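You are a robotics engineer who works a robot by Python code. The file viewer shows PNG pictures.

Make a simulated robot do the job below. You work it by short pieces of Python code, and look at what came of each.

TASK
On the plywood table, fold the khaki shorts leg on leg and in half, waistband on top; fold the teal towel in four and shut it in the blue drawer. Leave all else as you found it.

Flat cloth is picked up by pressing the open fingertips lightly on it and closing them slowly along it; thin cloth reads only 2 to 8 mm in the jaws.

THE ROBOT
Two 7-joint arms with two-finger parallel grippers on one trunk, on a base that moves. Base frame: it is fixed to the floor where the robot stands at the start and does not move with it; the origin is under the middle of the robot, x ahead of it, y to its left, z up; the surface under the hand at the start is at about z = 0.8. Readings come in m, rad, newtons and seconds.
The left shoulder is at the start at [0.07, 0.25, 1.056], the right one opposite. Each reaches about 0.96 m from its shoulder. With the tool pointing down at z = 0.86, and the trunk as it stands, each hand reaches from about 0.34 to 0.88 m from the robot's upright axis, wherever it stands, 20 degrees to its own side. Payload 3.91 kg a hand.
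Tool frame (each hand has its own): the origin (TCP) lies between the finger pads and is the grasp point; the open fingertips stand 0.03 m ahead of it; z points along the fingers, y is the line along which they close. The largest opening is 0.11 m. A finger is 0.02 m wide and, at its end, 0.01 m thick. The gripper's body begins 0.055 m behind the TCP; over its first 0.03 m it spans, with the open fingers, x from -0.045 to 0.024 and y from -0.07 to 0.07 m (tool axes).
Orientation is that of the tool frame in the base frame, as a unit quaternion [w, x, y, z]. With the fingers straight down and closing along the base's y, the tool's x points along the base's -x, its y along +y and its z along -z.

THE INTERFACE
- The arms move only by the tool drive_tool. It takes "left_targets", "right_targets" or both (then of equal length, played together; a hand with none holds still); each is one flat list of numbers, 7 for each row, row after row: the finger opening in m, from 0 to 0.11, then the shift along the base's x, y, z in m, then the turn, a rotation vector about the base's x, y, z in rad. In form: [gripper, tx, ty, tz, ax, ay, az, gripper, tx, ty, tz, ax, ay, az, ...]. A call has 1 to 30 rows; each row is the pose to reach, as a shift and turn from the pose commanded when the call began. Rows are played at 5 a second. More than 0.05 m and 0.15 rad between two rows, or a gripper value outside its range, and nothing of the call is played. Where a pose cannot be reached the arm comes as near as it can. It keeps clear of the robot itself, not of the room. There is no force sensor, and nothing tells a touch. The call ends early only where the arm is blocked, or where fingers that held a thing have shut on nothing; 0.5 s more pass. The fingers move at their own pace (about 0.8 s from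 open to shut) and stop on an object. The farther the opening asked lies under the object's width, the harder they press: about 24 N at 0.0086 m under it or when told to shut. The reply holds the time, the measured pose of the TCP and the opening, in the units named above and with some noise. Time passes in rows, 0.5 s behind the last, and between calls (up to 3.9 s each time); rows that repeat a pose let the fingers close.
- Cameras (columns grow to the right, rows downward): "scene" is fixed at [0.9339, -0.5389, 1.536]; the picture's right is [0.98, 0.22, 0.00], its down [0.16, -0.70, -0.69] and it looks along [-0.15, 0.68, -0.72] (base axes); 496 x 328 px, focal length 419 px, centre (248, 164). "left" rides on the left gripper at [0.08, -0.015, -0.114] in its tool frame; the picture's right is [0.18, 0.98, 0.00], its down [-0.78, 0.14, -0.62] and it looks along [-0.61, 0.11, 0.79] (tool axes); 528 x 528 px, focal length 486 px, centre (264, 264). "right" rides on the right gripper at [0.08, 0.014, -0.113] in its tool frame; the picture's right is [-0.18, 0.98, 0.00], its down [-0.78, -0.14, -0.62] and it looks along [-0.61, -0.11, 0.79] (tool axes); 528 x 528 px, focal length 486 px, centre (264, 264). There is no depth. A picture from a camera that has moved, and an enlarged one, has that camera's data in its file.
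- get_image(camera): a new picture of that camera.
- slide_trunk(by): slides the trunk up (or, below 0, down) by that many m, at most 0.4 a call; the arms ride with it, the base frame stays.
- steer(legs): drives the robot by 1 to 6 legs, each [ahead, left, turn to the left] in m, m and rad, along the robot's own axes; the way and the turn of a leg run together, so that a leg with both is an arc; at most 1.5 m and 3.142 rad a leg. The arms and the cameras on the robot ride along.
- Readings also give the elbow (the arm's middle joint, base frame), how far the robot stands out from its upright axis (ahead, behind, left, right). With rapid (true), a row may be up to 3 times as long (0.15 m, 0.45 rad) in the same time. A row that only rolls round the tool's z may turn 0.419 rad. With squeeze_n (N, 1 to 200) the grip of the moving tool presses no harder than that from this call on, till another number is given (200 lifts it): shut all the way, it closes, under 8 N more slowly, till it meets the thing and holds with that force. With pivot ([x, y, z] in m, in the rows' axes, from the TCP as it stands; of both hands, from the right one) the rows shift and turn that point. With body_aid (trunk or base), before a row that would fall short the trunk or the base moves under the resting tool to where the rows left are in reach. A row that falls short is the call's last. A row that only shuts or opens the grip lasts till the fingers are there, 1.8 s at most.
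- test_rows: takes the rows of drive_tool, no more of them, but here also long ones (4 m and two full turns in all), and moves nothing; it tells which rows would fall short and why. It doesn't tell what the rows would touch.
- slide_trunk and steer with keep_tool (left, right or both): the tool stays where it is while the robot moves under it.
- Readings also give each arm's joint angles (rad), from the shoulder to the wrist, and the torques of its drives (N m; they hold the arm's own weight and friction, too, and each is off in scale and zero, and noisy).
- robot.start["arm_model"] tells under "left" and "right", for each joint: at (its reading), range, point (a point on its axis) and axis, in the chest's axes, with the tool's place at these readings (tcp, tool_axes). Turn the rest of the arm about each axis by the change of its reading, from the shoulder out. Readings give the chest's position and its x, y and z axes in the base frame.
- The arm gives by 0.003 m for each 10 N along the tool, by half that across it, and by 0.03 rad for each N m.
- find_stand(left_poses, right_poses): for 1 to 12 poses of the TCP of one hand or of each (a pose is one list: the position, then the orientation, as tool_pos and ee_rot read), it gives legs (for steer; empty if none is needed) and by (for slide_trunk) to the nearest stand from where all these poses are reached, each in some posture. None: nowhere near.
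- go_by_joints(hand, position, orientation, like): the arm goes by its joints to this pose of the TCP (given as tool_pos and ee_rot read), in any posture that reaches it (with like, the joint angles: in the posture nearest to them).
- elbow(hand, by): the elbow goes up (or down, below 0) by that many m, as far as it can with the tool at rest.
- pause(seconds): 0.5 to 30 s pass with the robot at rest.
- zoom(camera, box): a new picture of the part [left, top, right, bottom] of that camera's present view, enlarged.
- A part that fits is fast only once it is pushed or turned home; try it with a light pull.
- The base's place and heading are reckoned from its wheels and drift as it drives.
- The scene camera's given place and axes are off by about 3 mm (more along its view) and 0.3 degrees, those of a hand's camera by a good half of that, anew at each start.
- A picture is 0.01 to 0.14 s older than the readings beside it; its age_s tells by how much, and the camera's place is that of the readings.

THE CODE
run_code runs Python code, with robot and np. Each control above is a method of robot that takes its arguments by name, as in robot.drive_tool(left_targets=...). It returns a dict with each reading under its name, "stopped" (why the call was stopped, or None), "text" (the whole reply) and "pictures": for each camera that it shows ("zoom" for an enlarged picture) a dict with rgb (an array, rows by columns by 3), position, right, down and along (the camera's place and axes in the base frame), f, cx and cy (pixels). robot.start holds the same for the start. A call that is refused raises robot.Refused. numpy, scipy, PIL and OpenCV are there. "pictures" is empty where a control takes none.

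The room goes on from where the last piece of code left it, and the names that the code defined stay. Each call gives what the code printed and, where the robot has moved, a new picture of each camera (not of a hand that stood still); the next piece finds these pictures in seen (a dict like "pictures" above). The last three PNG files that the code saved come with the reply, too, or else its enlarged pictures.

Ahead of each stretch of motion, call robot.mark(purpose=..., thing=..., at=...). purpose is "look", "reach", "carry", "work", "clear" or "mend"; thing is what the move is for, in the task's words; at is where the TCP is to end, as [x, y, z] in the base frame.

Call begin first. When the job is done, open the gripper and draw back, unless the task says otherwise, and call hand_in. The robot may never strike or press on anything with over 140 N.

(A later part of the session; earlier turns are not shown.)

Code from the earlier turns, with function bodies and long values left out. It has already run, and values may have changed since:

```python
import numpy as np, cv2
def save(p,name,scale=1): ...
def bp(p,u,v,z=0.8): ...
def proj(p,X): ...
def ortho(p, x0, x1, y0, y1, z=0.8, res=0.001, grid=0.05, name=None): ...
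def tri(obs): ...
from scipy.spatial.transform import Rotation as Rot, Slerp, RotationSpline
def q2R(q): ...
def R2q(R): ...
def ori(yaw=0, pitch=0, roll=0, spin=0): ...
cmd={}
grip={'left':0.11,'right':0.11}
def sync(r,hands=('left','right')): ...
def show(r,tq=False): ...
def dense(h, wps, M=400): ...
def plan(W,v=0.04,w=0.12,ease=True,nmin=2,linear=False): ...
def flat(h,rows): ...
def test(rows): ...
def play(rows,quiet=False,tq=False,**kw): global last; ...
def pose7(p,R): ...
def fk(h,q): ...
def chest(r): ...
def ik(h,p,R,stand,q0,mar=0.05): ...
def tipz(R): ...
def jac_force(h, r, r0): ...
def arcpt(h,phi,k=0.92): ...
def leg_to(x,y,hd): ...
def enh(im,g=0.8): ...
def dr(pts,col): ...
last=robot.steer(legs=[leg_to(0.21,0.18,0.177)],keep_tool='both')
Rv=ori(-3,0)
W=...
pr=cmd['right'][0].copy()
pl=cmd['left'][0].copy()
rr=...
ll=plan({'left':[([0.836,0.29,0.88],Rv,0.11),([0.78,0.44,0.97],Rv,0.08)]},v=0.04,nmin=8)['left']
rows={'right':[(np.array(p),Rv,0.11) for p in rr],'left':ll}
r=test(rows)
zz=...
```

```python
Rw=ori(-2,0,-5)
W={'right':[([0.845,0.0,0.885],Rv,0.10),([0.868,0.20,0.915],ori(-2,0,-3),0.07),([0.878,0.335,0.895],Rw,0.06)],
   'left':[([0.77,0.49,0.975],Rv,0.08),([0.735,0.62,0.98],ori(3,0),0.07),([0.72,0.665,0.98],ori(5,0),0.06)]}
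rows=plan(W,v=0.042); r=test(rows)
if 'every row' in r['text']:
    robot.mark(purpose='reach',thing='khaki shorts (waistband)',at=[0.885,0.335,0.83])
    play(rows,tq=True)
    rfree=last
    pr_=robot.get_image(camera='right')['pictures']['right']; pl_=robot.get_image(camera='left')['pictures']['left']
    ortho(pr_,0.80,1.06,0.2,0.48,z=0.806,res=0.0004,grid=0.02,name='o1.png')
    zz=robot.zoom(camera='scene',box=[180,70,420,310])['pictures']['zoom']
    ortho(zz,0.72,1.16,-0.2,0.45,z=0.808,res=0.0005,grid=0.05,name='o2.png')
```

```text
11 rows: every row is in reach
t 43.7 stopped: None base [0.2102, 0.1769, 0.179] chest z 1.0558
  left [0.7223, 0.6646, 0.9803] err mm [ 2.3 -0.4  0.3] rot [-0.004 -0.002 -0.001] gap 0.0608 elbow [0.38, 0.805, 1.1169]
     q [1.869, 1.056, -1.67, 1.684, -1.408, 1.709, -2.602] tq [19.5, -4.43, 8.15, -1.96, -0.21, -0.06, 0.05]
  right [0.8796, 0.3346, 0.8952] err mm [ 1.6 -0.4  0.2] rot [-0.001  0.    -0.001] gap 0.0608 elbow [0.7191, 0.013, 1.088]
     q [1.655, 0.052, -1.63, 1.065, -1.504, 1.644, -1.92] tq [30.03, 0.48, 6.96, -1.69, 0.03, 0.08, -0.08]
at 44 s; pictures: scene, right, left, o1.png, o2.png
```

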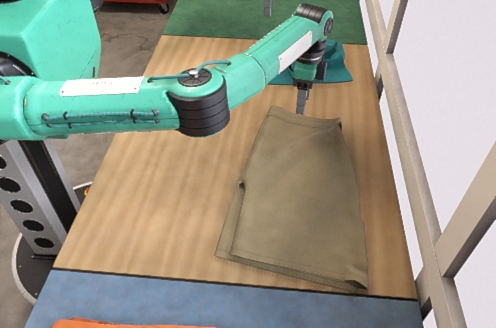

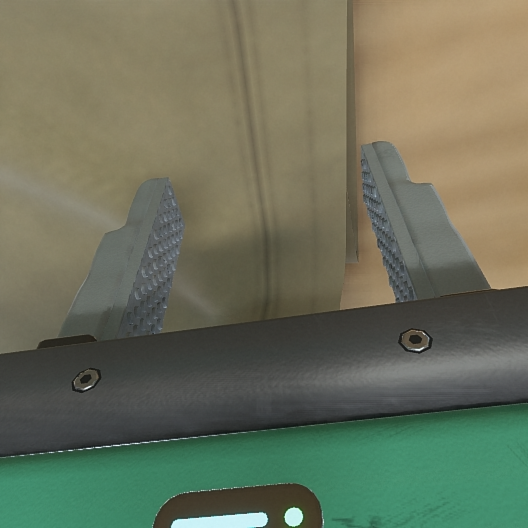

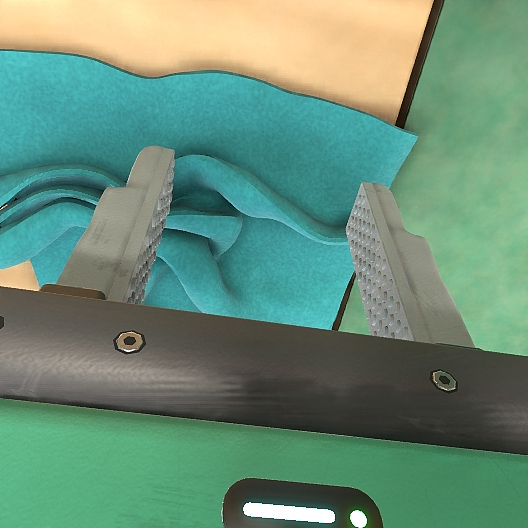

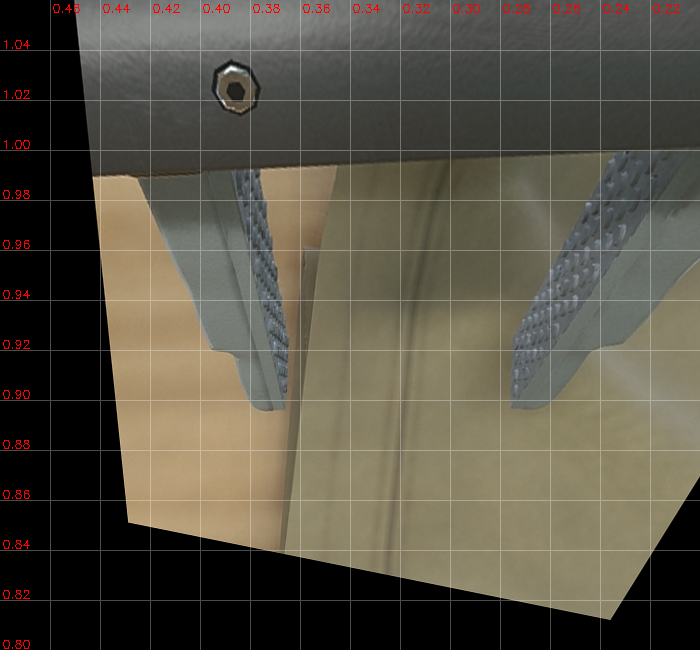

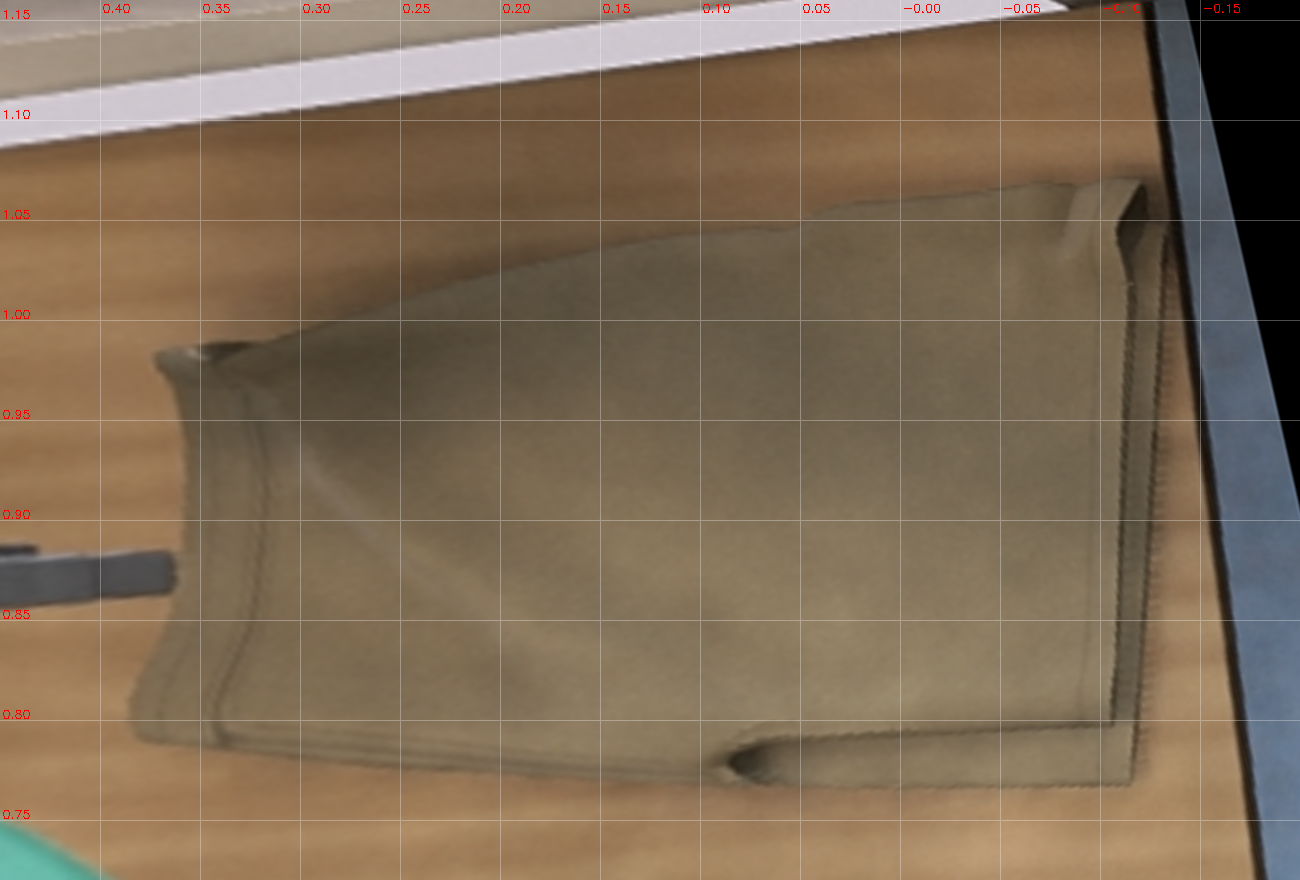

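```python
def tcp_for_tip(tip,R): return np.array(tip,float)-0.03*R.as_matrix()[:,2]
Rw=ori(-4,0,-5)
rows=plan({'right':[(tcp_for_tip([0.879,0.341,0.82],Rw),Rw,0.056),(tcp_for_tip([0.879,0.341,0.7995],Rw),Rw,0.056)]},v=0.025)
play(rows,tq=True); print(jac_force('right',last,rfree))
```

```text
t 45.2 stopped: None base [0.2102, 0.1769, 0.179] chest z 1.0559
  left [0.7217, 0.6645, 0.9806] err mm [ 1.7 -0.5  0.6] rot [-0.004 -0.004 -0.001] gap 0.0608 elbow [0.38, 0.805, 1.1169]
     q [1.869, 1.056, -1.67, 1.682, -1.408, 1.707, -2.602] tq [18.88, -4.9, 7.93, -2.09, -0.22, -0.11, 0.07]
  right [0.8807, 0.3436, 0.834] err mm [ 1.5 -0.   4.6] rot [-0.003 -0.003 -0.004] gap 0.0547 elbow [0.718, 0.0259, 1.056]
     q [1.574, 0.021, -1.67, 1.021, -1.548, 1.569, -1.892] tq [23.69, -0.27, 4.42, -0.74, 0.09, -0.3, -0.13]
[ 1.  -0.9  9.9]
at 45 s; pictures: scene, right
```

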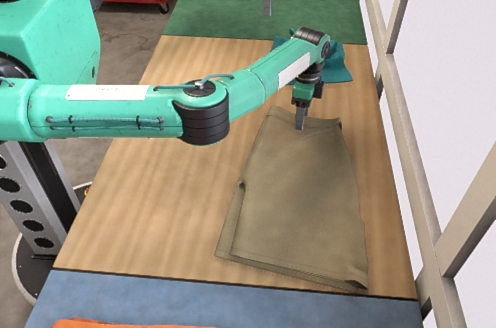

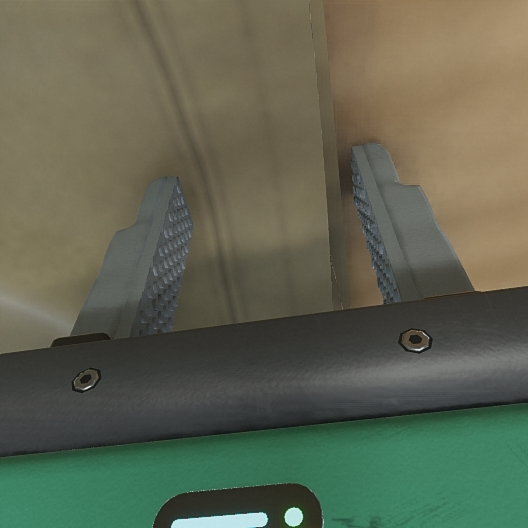

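```python
rr=[]
for g,ro in zip([0.050,0.043,0.036,0.029,0.022,0.015,0.007,0.0,0.0],[-5.5,-6.5,-7.5,-8.5,-9,-9,-9,-9,-9]):
    R=ori(-4,0,ro); ge=max(g,0.007)
    yy=0.313+ge/2
    rr.append((tcp_for_tip([0.879-0.07*(0.341-yy),yy,0.807-(ge/2+0.005)*np.sin(np.radians(-ro))-0.004],R),R,g))
play({'right':rr},tq=True)
robot.mark(purpose='work',thing='khaki shorts (fold in half, waistband onto the hems)',at=[0.875,-0.08,0.86])
R=ori(-4,0,-12)
play(plan({'right':[(tcp_for_tip([0.878,0.300,0.865],R),R,0)]},v=0.025))
zz=robot.zoom(camera='scene',box=[230,50,390,170])['pictures']['zoom']; save(zz,'z1.png',2.2)
```

```text
t 47.1 stopped: None base [0.2102, 0.1769, 0.179] chest z 1.0559
  left [0.7216, 0.6646, 0.9804] err mm [ 1.6 -0.4  0.4] rot [-0.004 -0.002 -0.001] gap 0.0608 elbow [0.38, 0.805, 1.1169]
     q [1.869, 1.056, -1.67, 1.684, -1.408, 1.709, -2.602] tq [19.12, -4.01, 7.96, -1.87, -0.22, -0.05, 0.09]
  right [0.8792, 0.3223, 0.8366] err mm [1.6 1.1 5.3] rot [ 0.001 -0.006 -0.002] gap 0.0111 elbow [0.72, 0.0161, 1.0611]
     q [1.588, 0.047, -1.693, 1.059, -1.552, 1.62, -1.883] tq [23.35, 1.24, 3.17, -0.05, 0.3, 0.33, -0.09]
t 49.1 stopped: None base [0.2102, 0.1769, 0.179] chest z 1.0559
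  left [0.722, 0.6645, 0.9803] err mm [ 2.  -0.5  0.3] rot [-0.004 -0.002 -0.001] gap 0.0608 elbow [0.3801, 0.806, 1.117]
  right [0.8797, 0.3067, 0.8936] err mm [ 1.3  0.5 -0.7] rot [-0.001  0.003 -0.001] gap 0.0076 elbow [0.7189, 0.0089, 1.094]
at 49 s; pictures: scene, right, z1.png
```

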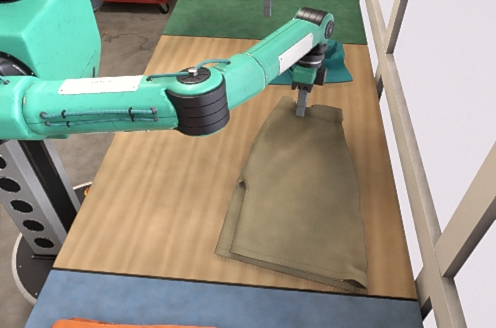

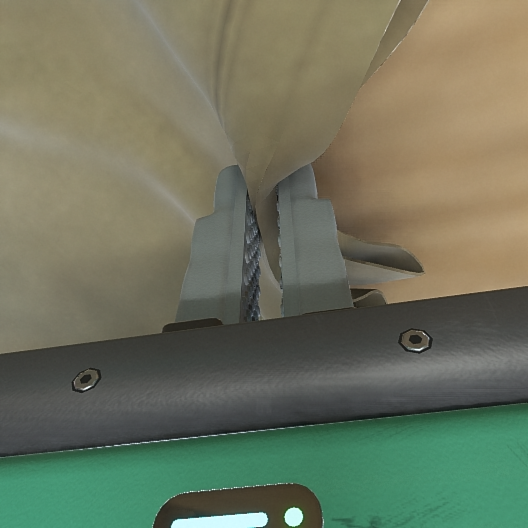

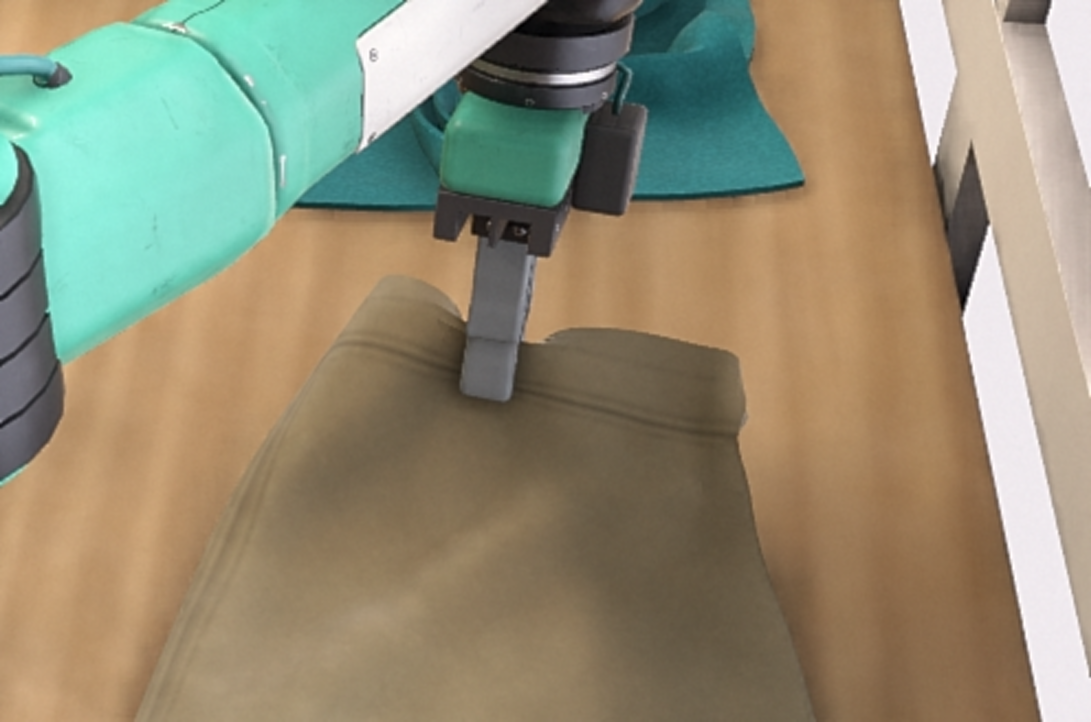

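```python
a=robot.zoom(camera='right',box=[200,120,450,330])['pictures']['zoom']; save(enh(a['rgb']),'z1.png',2)
a=robot.zoom(camera='right',box=[280,0,480,200])['pictures']['zoom']; save(enh(a['rgb']),'z2.png',1.5)
a=robot.zoom(camera='scene',box=[265,85,355,145])['pictures']['zoom']; save(enh(a['rgb']),'z3.png',2.2)
```

```text
at 49 s; pictures: z1.png, z2.png, z3.png
```

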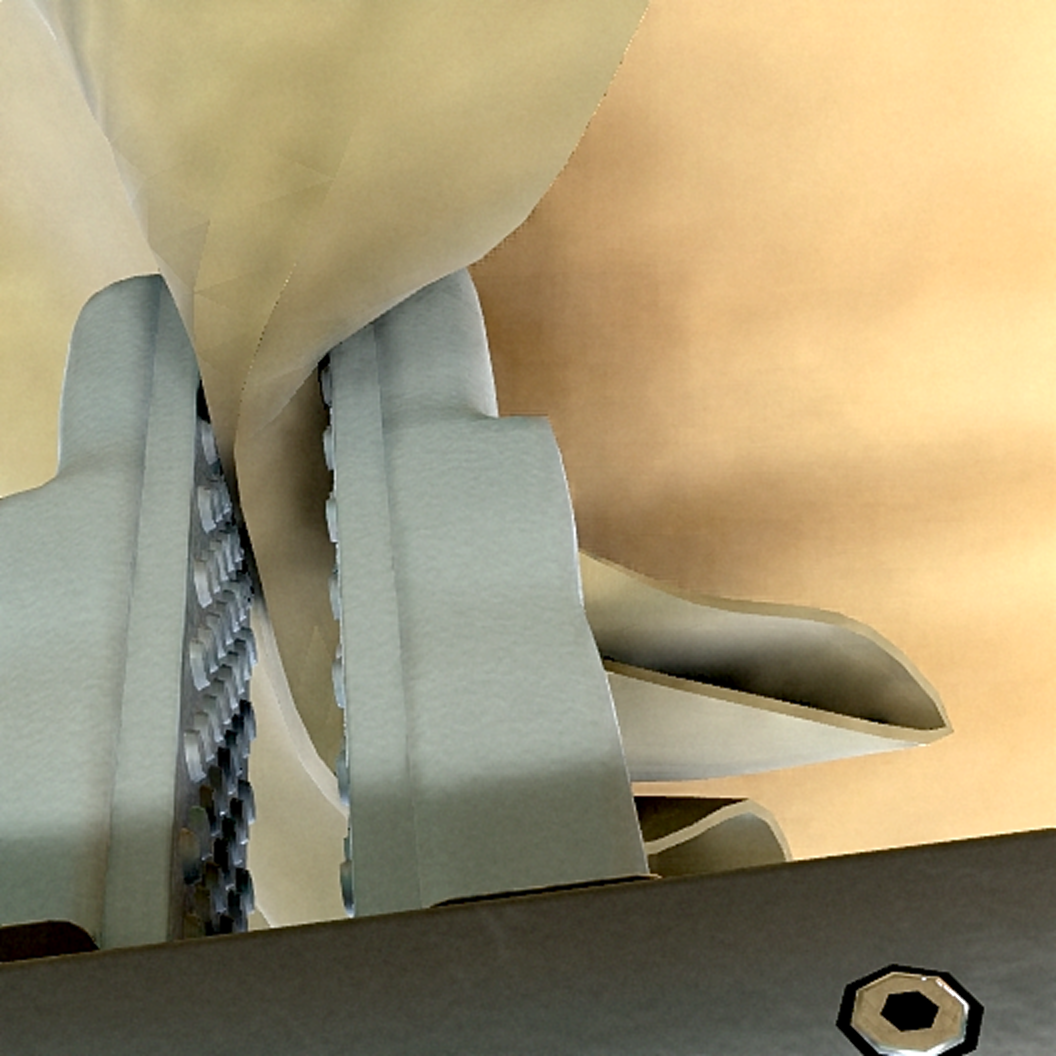

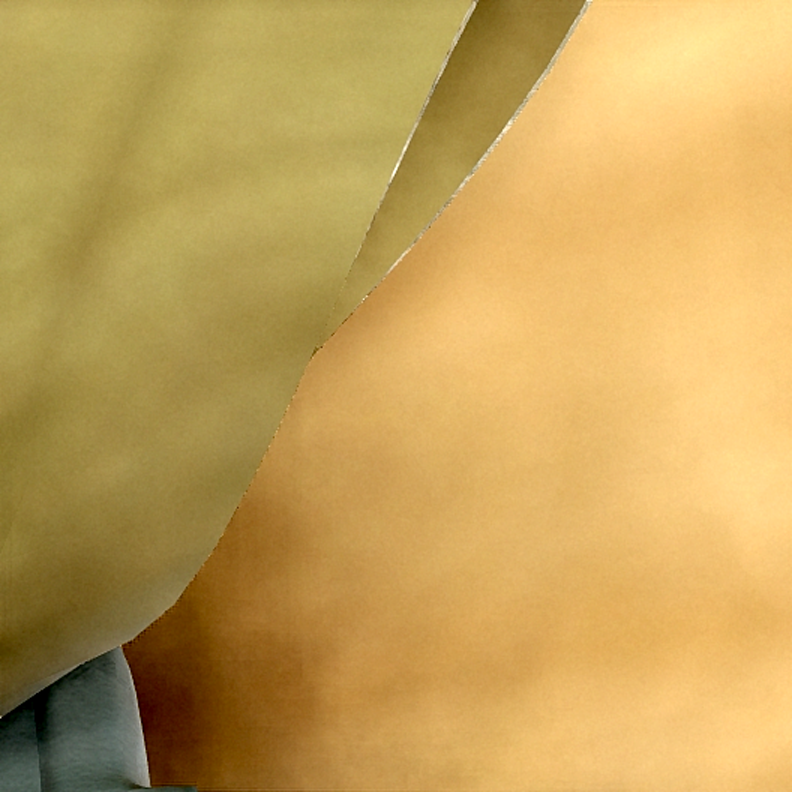

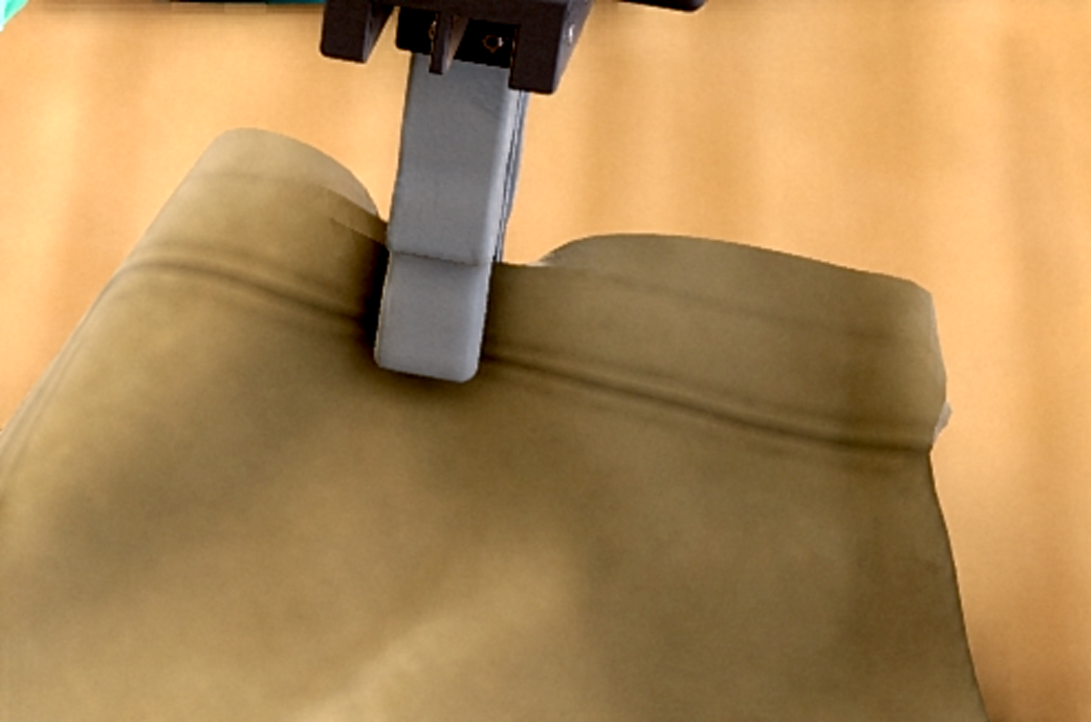

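```python
wp=[]
for phi,ro in((45,-5),(70,5),(95,17),(120,29),(143,39)):
    a=np.radians(phi); R=ori(-3,0,ro)
    wp.append((tcp_for_tip([0.878-0.004*phi/180,0.127+0.186*np.cos(a),0.812+0.82*0.186*np.sin(a)],R),R,0))
R=ori(-3,0,46); wp.append((tcp_for_tip([0.874,-0.048,0.858],R),R,0))
rows=plan({'right':wp},v=0.035); r=test(rows)
if 'every row' in r['text']:
    play(rows)
    zz=robot.zoom(camera='scene',box=[190,140,400,310])['pictures']['zoom']; save(zz,'z1.png',2.2)
```

```text
15 rows: every row is in reach
t 53.5 stopped: None base [0.2102, 0.1769, 0.179] chest z 1.0561
  left [0.7222, 0.6633, 0.9804] err mm [ 2.2 -1.7  0.4] rot [-0.004 -0.002 -0.001] gap 0.0608 elbow [0.3791, 0.805, 1.1211]
  right [0.8739, -0.0695, 0.8791] err mm [1.  0.1 0.3] rot [-0.002  0.001 -0.001] gap 0.0074 elbow [0.5422, -0.391, 1.0133]
at 54 s; pictures: scene, right, z1.png
```

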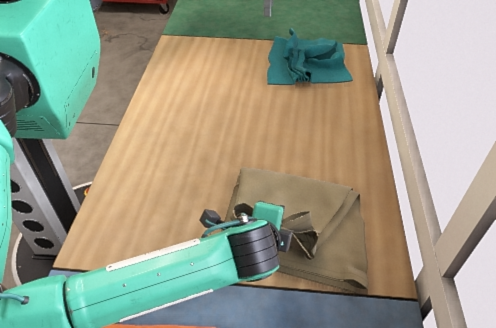

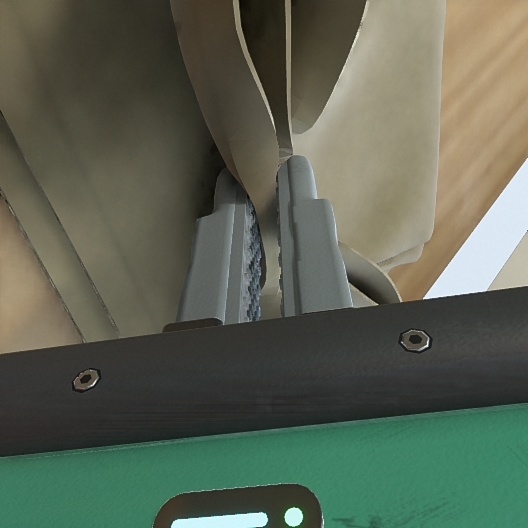

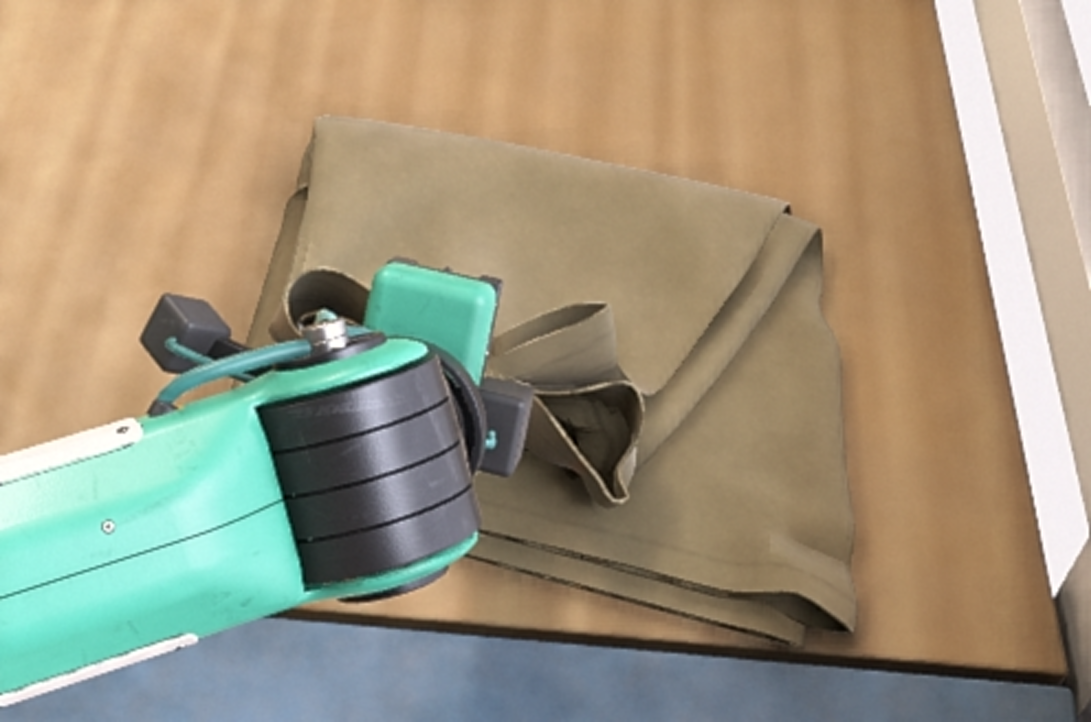

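```python
ortho(zz,0.70,1.12,-0.2,0.2,z=0.815,res=0.0004,grid=0.05,name='o1.png')
a=robot.zoom(camera='scene',box=[265,195,345,275])['pictures']['zoom']; save(enh(a['rgb']),'z3.png',2.2)
```

```text
at 54 s; pictures: o1.png, z3.png
```

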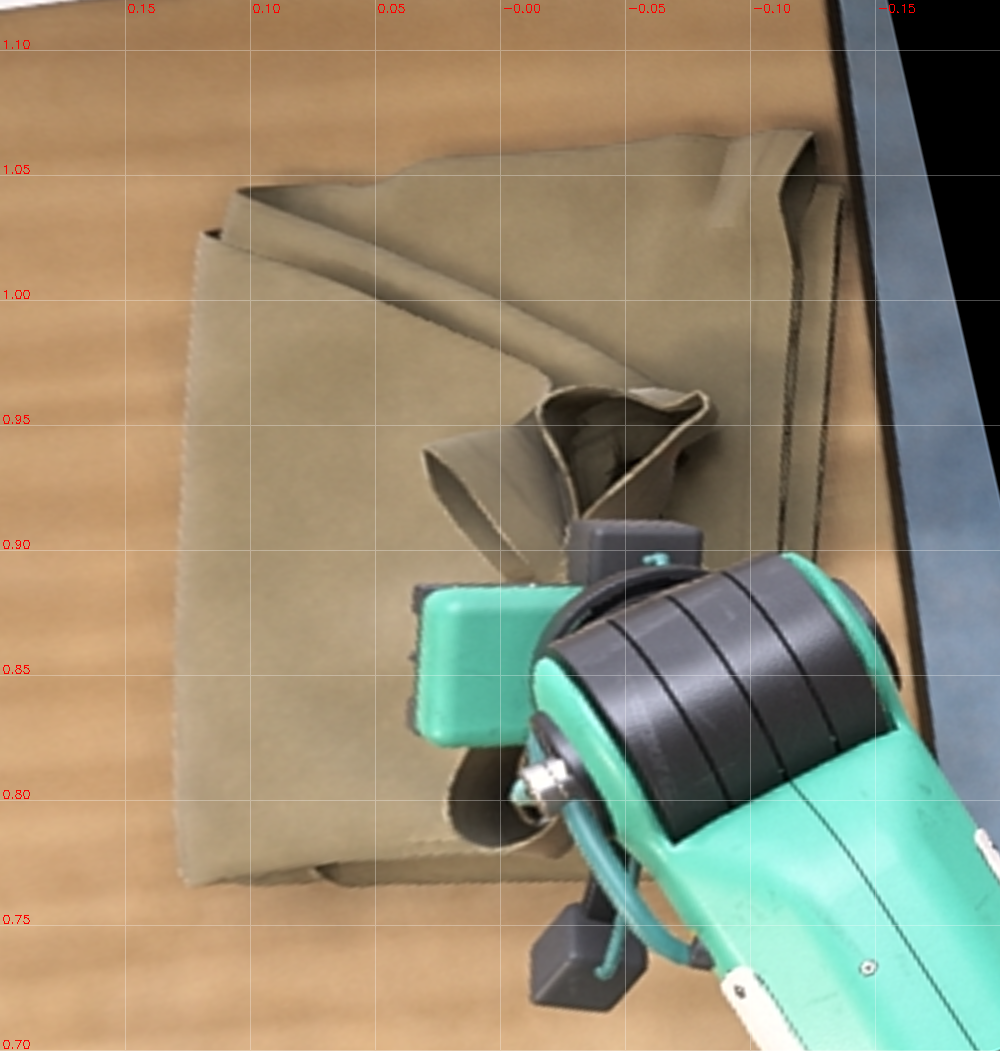

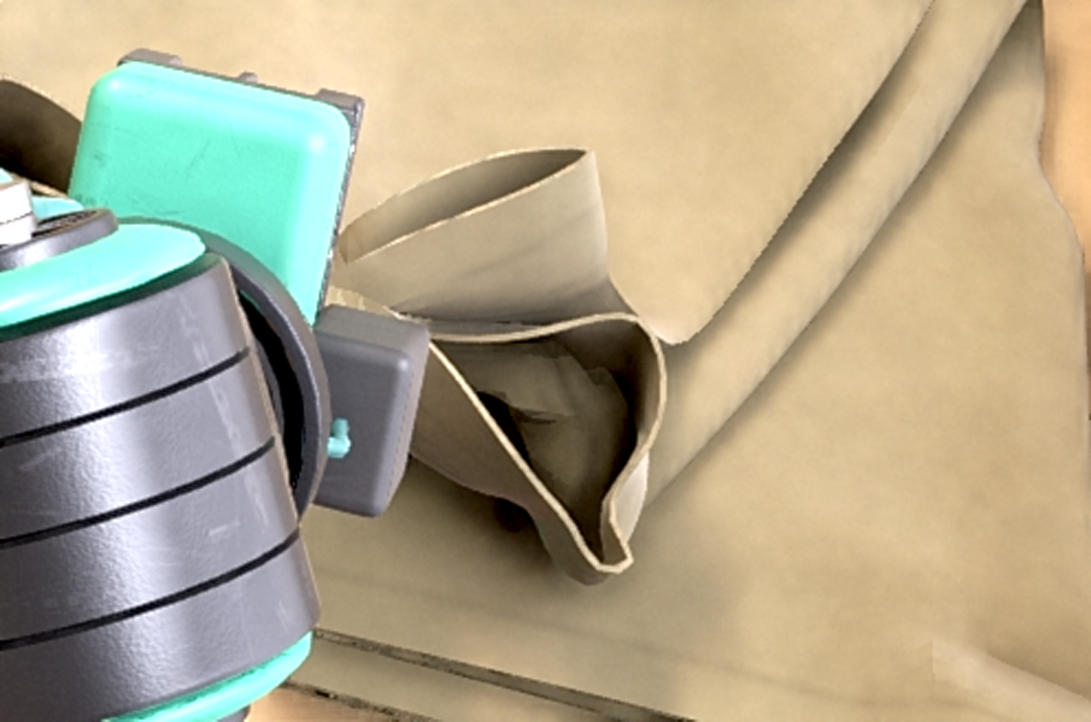

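```python
R=ori(-3,0,62)
rows=plan({'right':[(tcp_for_tip([0.874,-0.068,0.836],R),R,0)]},v=0.015,w=0.08); r=test(rows)
if 'every row' in r['text']:
    play(rows,tq=True)
    zz=robot.zoom(camera='scene',box=[190,140,400,310])['pictures']['zoom']; save(zz,'z1.png',2.2)
```

```text
5 rows: every row is in reach
t 55.2 stopped: None base [0.2102, 0.1769, 0.179] chest z 1.0561
  left [0.722, 0.6632, 0.9806] err mm [ 2.  -1.8  0.6] rot [-0.004 -0.002 -0.001] gap 0.0608 elbow [0.3791, 0.805, 1.1211]
     q [1.887, 1.056, -1.696, 1.681, -1.4, 1.696, -2.606] tq [19.32, -4.88, 7.94, -2.01, -0.27, -0.1, 0.12]
  right [0.8743, -0.0944, 0.8496] err mm [ 1.7  0.1 -0.5] rot [-0.003  0.003  0.001] gap 0.0074 elbow [0.5208, -0.3991, 0.9879]
     q [1.042, 1.237, -1.176, 1.52, -0.656, 1.087, -3.009] tq [18.5, 10.44, 8.93, 0.69, 0.97, -0.08, -0.08]
at 56 s; pictures: scene, right, z1.png
```

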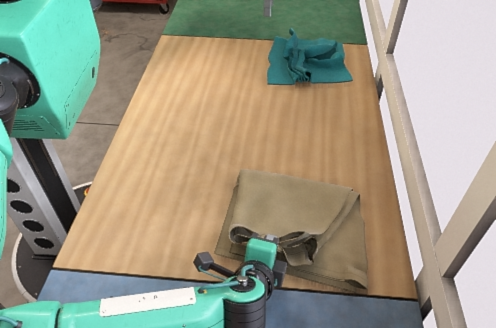

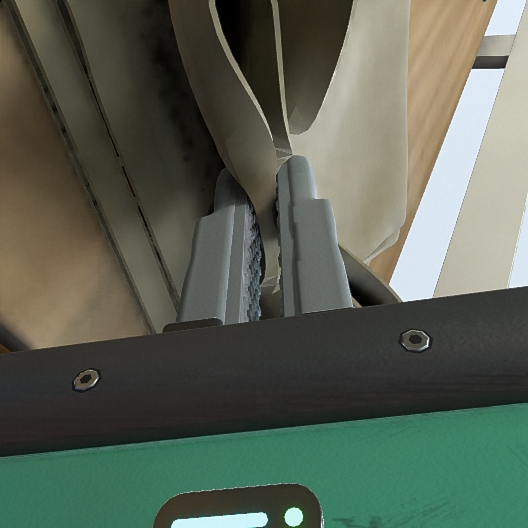

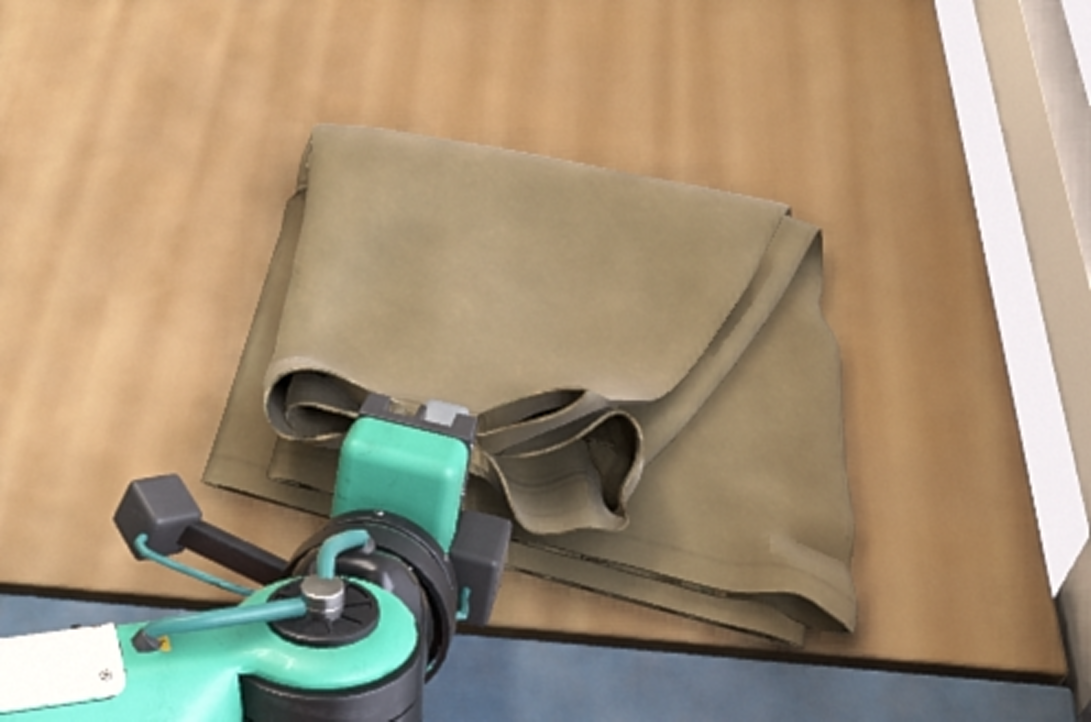

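```python
robot.mark(purpose='clear',thing='khaki shorts',at=[0.76,-0.10,0.98])
R=ori(-3,0,61)
rr=[(tcp_for_tip([0.874,-0.069,0.837],R),R,0.018),(tcp_for_tip([0.874,-0.070,0.839],R),R,0.03),(tcp_for_tip([0.874,-0.074,0.840],R),R,0.032),
    (tcp_for_tip([0.874,-0.09,0.843],ori(-3,0,58)),ori(-3,0,58),0.032),(tcp_for_tip([0.873,-0.112,0.850],ori(-3,0,54)),ori(-3,0,54),0.032),(tcp_for_tip([0.872,-0.135,0.863],ori(-3,0,49)),ori(-3,0,49),0.032)]
sv=(cmd['right'],grip['right']); cmd['right']=(rr[-1][0],rr[-1][1]); grip['right']=0.032
rr+=plan({'right':[([0.85,-0.16,0.925],ori(-3,0,35),0.04),([0.76,-0.10,0.98],ori(0,0,12),0.05)]},v=0.04,ease=False)['right']
cmd['right'],grip['right']=sv
rows={'right':rr}; r=test(rows)
if 'every row' in r['text']:
    play(rows)
    zz=robot.zoom(camera='scene',box=[190,140,400,310])['pictures']['zoom']; save(zz,'z1.png',2.2)
```

```text
12 rows: every row is in reach
t 58.5 stopped: None base [0.2102, 0.1769, 0.179] chest z 1.0572
  left [0.7223, 0.663, 0.9803] err mm [ 2.3 -2.   0.3] rot [-0.002 -0.002 -0.001] gap 0.0608 elbow [0.3791, 0.805, 1.1211]
  right [0.7612, -0.1005, 0.98] err mm [ 1.2 -0.5 -0. ] rot [-0.001 -0.004 -0.004] gap 0.0498 elbow [0.5229, -0.4048, 1.0559]
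at 59 s; pictures: scene, right, z1.png
```

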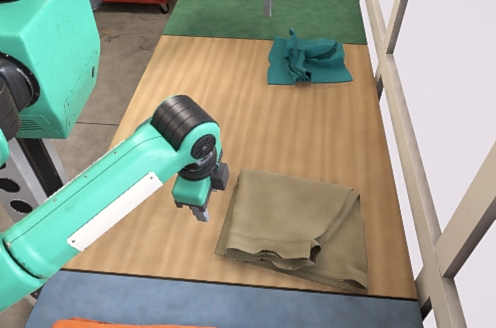

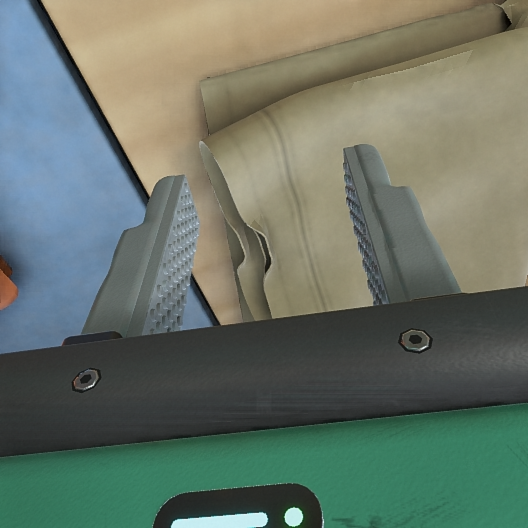

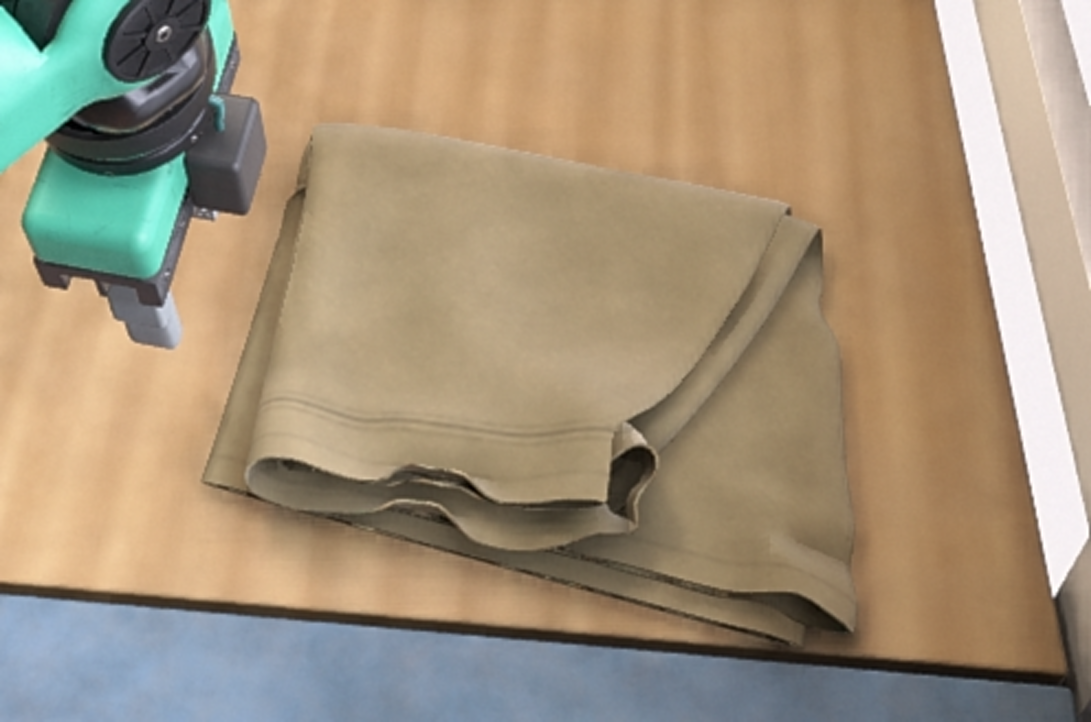

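```python
P4=dict(seen)
ortho(zz,0.70,1.12,-0.2,0.2,z=0.812,res=0.0005,grid=0.05,name='o1.png')
zt=robot.zoom(camera='scene',box=[258,22,362,92])['pictures']['zoom']; save(enh(zt['rgb'],0.7),'z1.png',2.6)
pl_=robot.get_image(camera='left')['pictures']['left']
a=ortho(zt,0.68,1.06,0.44,0.86,z=0.804,res=0.0006,grid=0.05); b=ortho(pl_,0.68,1.06,0.44,0.86,z=0.804,res=0.0006,grid=0.05); save(np.hstack([a,b]),'o2.png')
```

```text
at 59 s; pictures: o1.png, z1.png, o2.png
```

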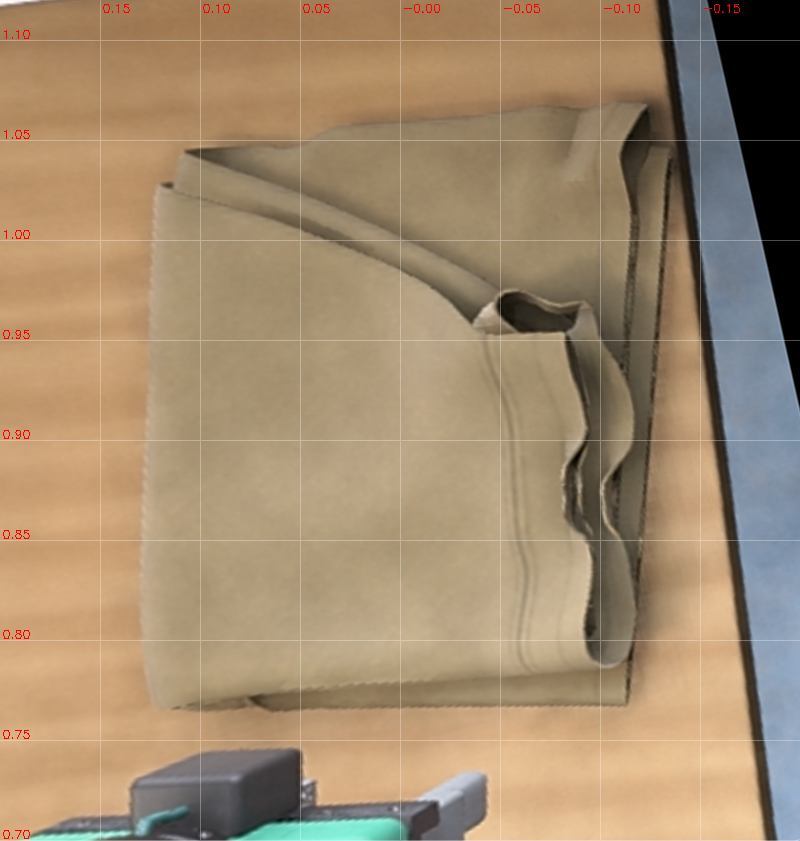

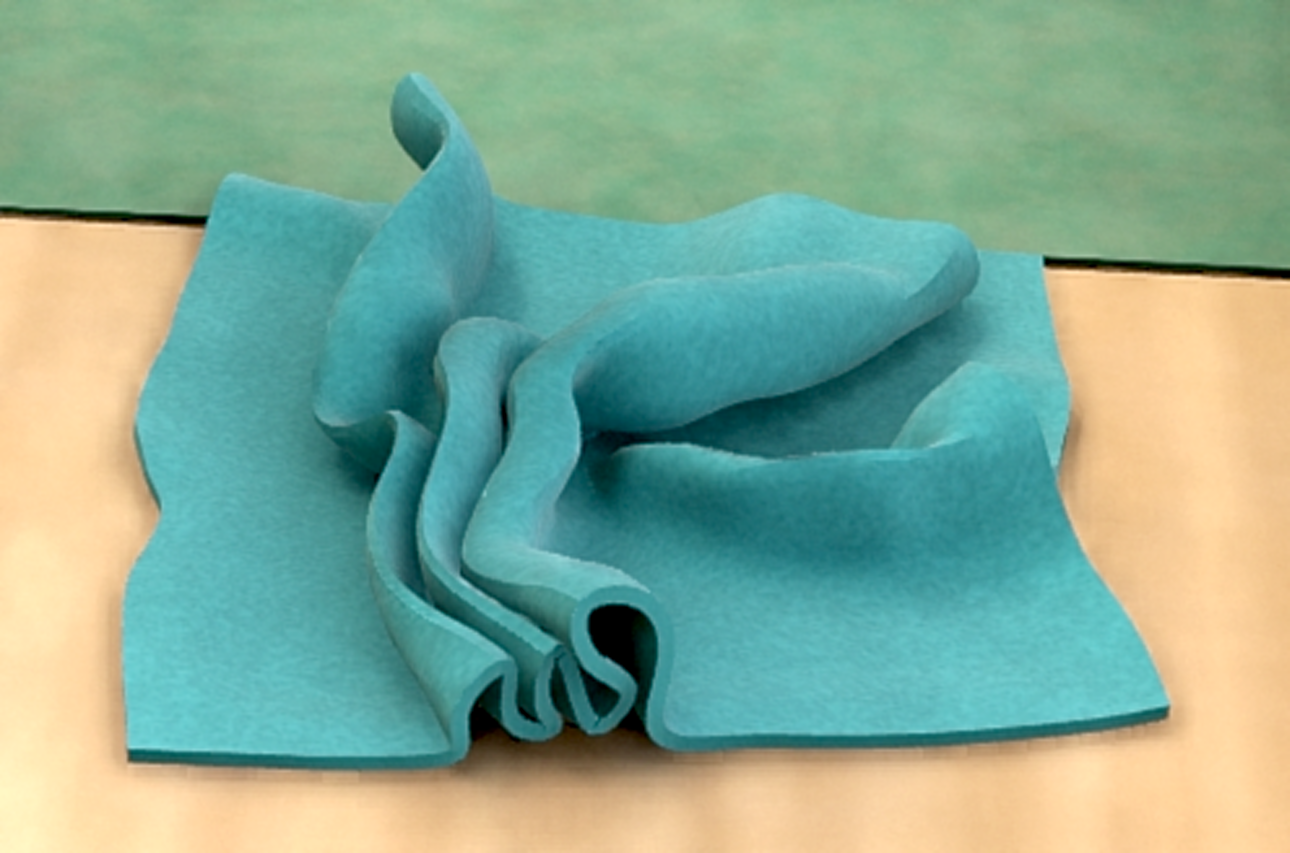

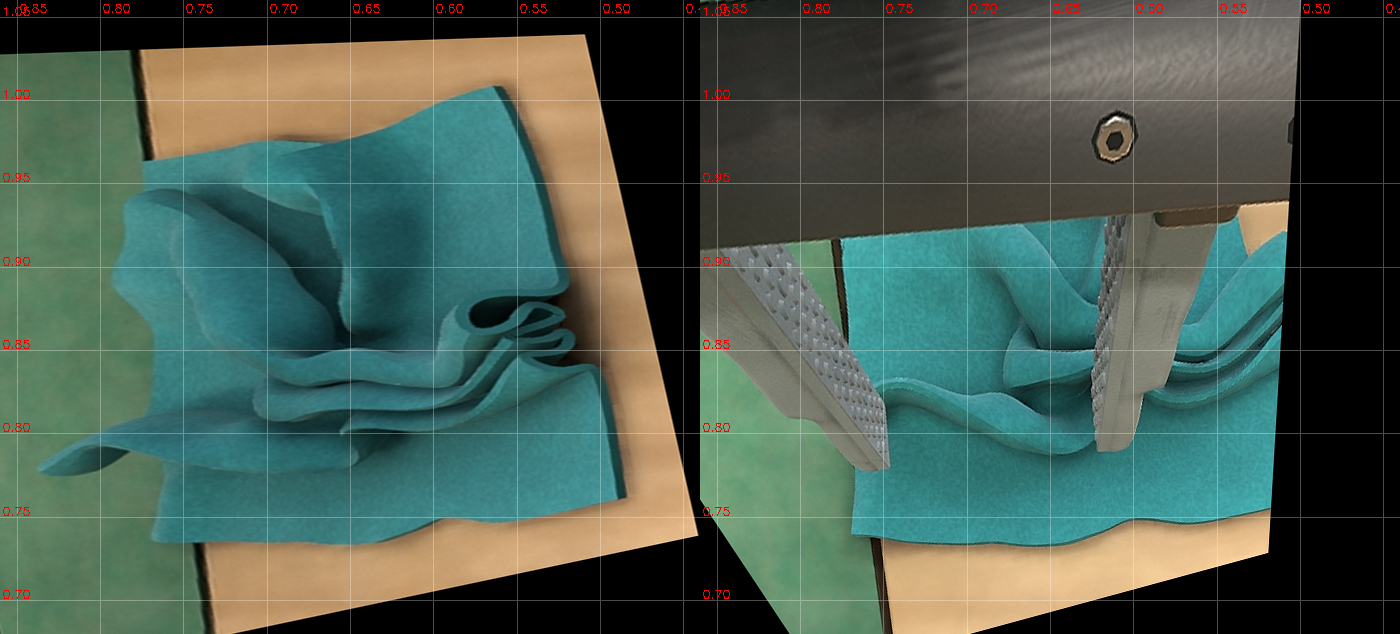

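```python
def U(al): a=np.radians(al); return np.array([np.cos(a),np.sin(a),0]),np.array([-np.sin(a),np.cos(a),0])
def hold(c,al,z,tilt,half=0.117,pitch=0):
    u,v=U(al); c=np.array([c[0],c[1],z]); P=Rot.from_rotvec(-np.radians(pitch)*v)
    RL=P*ori(al+45,0,-tilt); RR=P*ori(al-45,0,tilt)
    return (tcp_for_tip(c+half*v,RL),RL,0),(tcp_for_tip(c-half*v,RR),RR,0)
def testseq(seq):
    rows={'left':[s[0] for s in seq],'right':[s[1] for s in seq]}
    r=robot.test_rows(**{h+'_targets':flat(h,rows[h]) for h in rows}); print(r['text']); return r
RB=ori(44,0,-4); RA=ori(-37,0,4)
g0=((tcp_for_tip([0.752,0.753,0.86],RB),RB,0.05),(tcp_for_tip([0.774,0.504,0.86],RA),RA,0.05))
g1=((tcp_for_tip([0.752,0.753,0.80],RB),RB,0.05),(tcp_for_tip([0.774,0.504,0.80],RA),RA,0.05))
al=5; F=np.array([0.63,0.33,0]); u,v=U(al)
seq=[g0,g1,hold([0.78,0.60],5,1.0,15),hold([0.70,0.42],5,1.22,25,pitch=10),hold(F,al,1.30,25,pitch=15),hold(F+0.12*u,al,1.16,20,pitch=5),hold(F+0.25*u,al,1.03,15),hold(F+0.12*u,al,0.98,25),hold(F+0.035*u,al,0.825,38)]
testseq(seq)
def two(c_near,c_far,al,z,roll,pn=0,pf=0):
    Rn=ori(al,pn,roll); Rf=ori(al,pf,roll)
    return (tcp_for_tip([c_near[0],c_near[1],z],Rn),Rn,0.04),(tcp_for_tip([c_far[0],c_far[1],z],Rf),Rf,0.04)
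n0=F+0.028*u; f0=F+0.21*u
seq=[two(n0+0.125*v,f0+0.125*v,al,0.86,-6),two(n0+0.125*v,f0+0.125*v,al,0.80,-6),two(n0,f0,al,0.92,18),two(n0-0.11*v,f0-0.11*v,al,0.83,42)]
testseq(seq)
```

```text
every row is in reach
every row is in reach
at 59 s; pictures: scene
```

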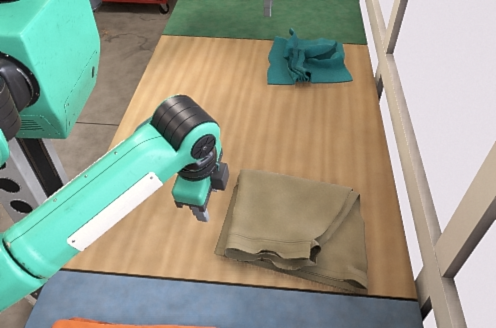

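```python
W={'left':[([0.735,0.715,0.955],ori(25,0,-2),0.055),(g0[0][0],RB,0.05)],'right':[([0.765,0.25,0.955],ori(-20,0,7),0.05),(g0[1][0],RA,0.05)]}
rows=plan(W,v=0.045); r=test(rows)
if 'every row' in r['text']:
    robot.mark(purpose='reach',thing='teal towel (two near corners)',at=[0.774,0.504,0.83])
    play(rows,tq=True); rfree=last
    pr_=robot.get_image(camera='right')['pictures']['right']; pl_=robot.get_image(camera='left')['pictures']['left']
    a=ortho(pl_,0.68,0.88,0.66,0.86,z=0.804,res=0.0003,grid=0.02); b=ortho(pr_,0.68,0.88,0.42,0.62,z=0.804,res=0.0003,grid=0.02); save(np.hstack([a,b]),'o1.png')
```

```text
16 rows: every row is in reach
t 62.9 stopped: None base [0.2102, 0.1769, 0.179] chest z 1.0556
  left [0.7524, 0.7538, 0.8898] err mm [ 1.9 -0.7 -0.1] rot [ 0.001  0.    -0.003] gap 0.0517 elbow [0.3721, 0.812, 1.0851]
     q [1.735, 1.094, -1.733, 1.473, -1.459, 1.501, -2.183] tq [20.28, -3.01, 8.41, -1.28, -0.18, -0.12, 0.11]
  right [0.7744, 0.5027, 0.8895] err mm [ 1.7  0.4 -0.4] rot [-0.006  0.    -0.002] gap 0.0498 elbow [0.6812, 0.1292, 1.059]
     q [1.574, -0.253, -1.491, 0.974, -1.649, 1.578, -1.093] tq [27.13, 0.3, 6.66, 0.46, 0.03, -0.02, -0.1]
at 63 s; pictures: scene, right, left, o1.png
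```

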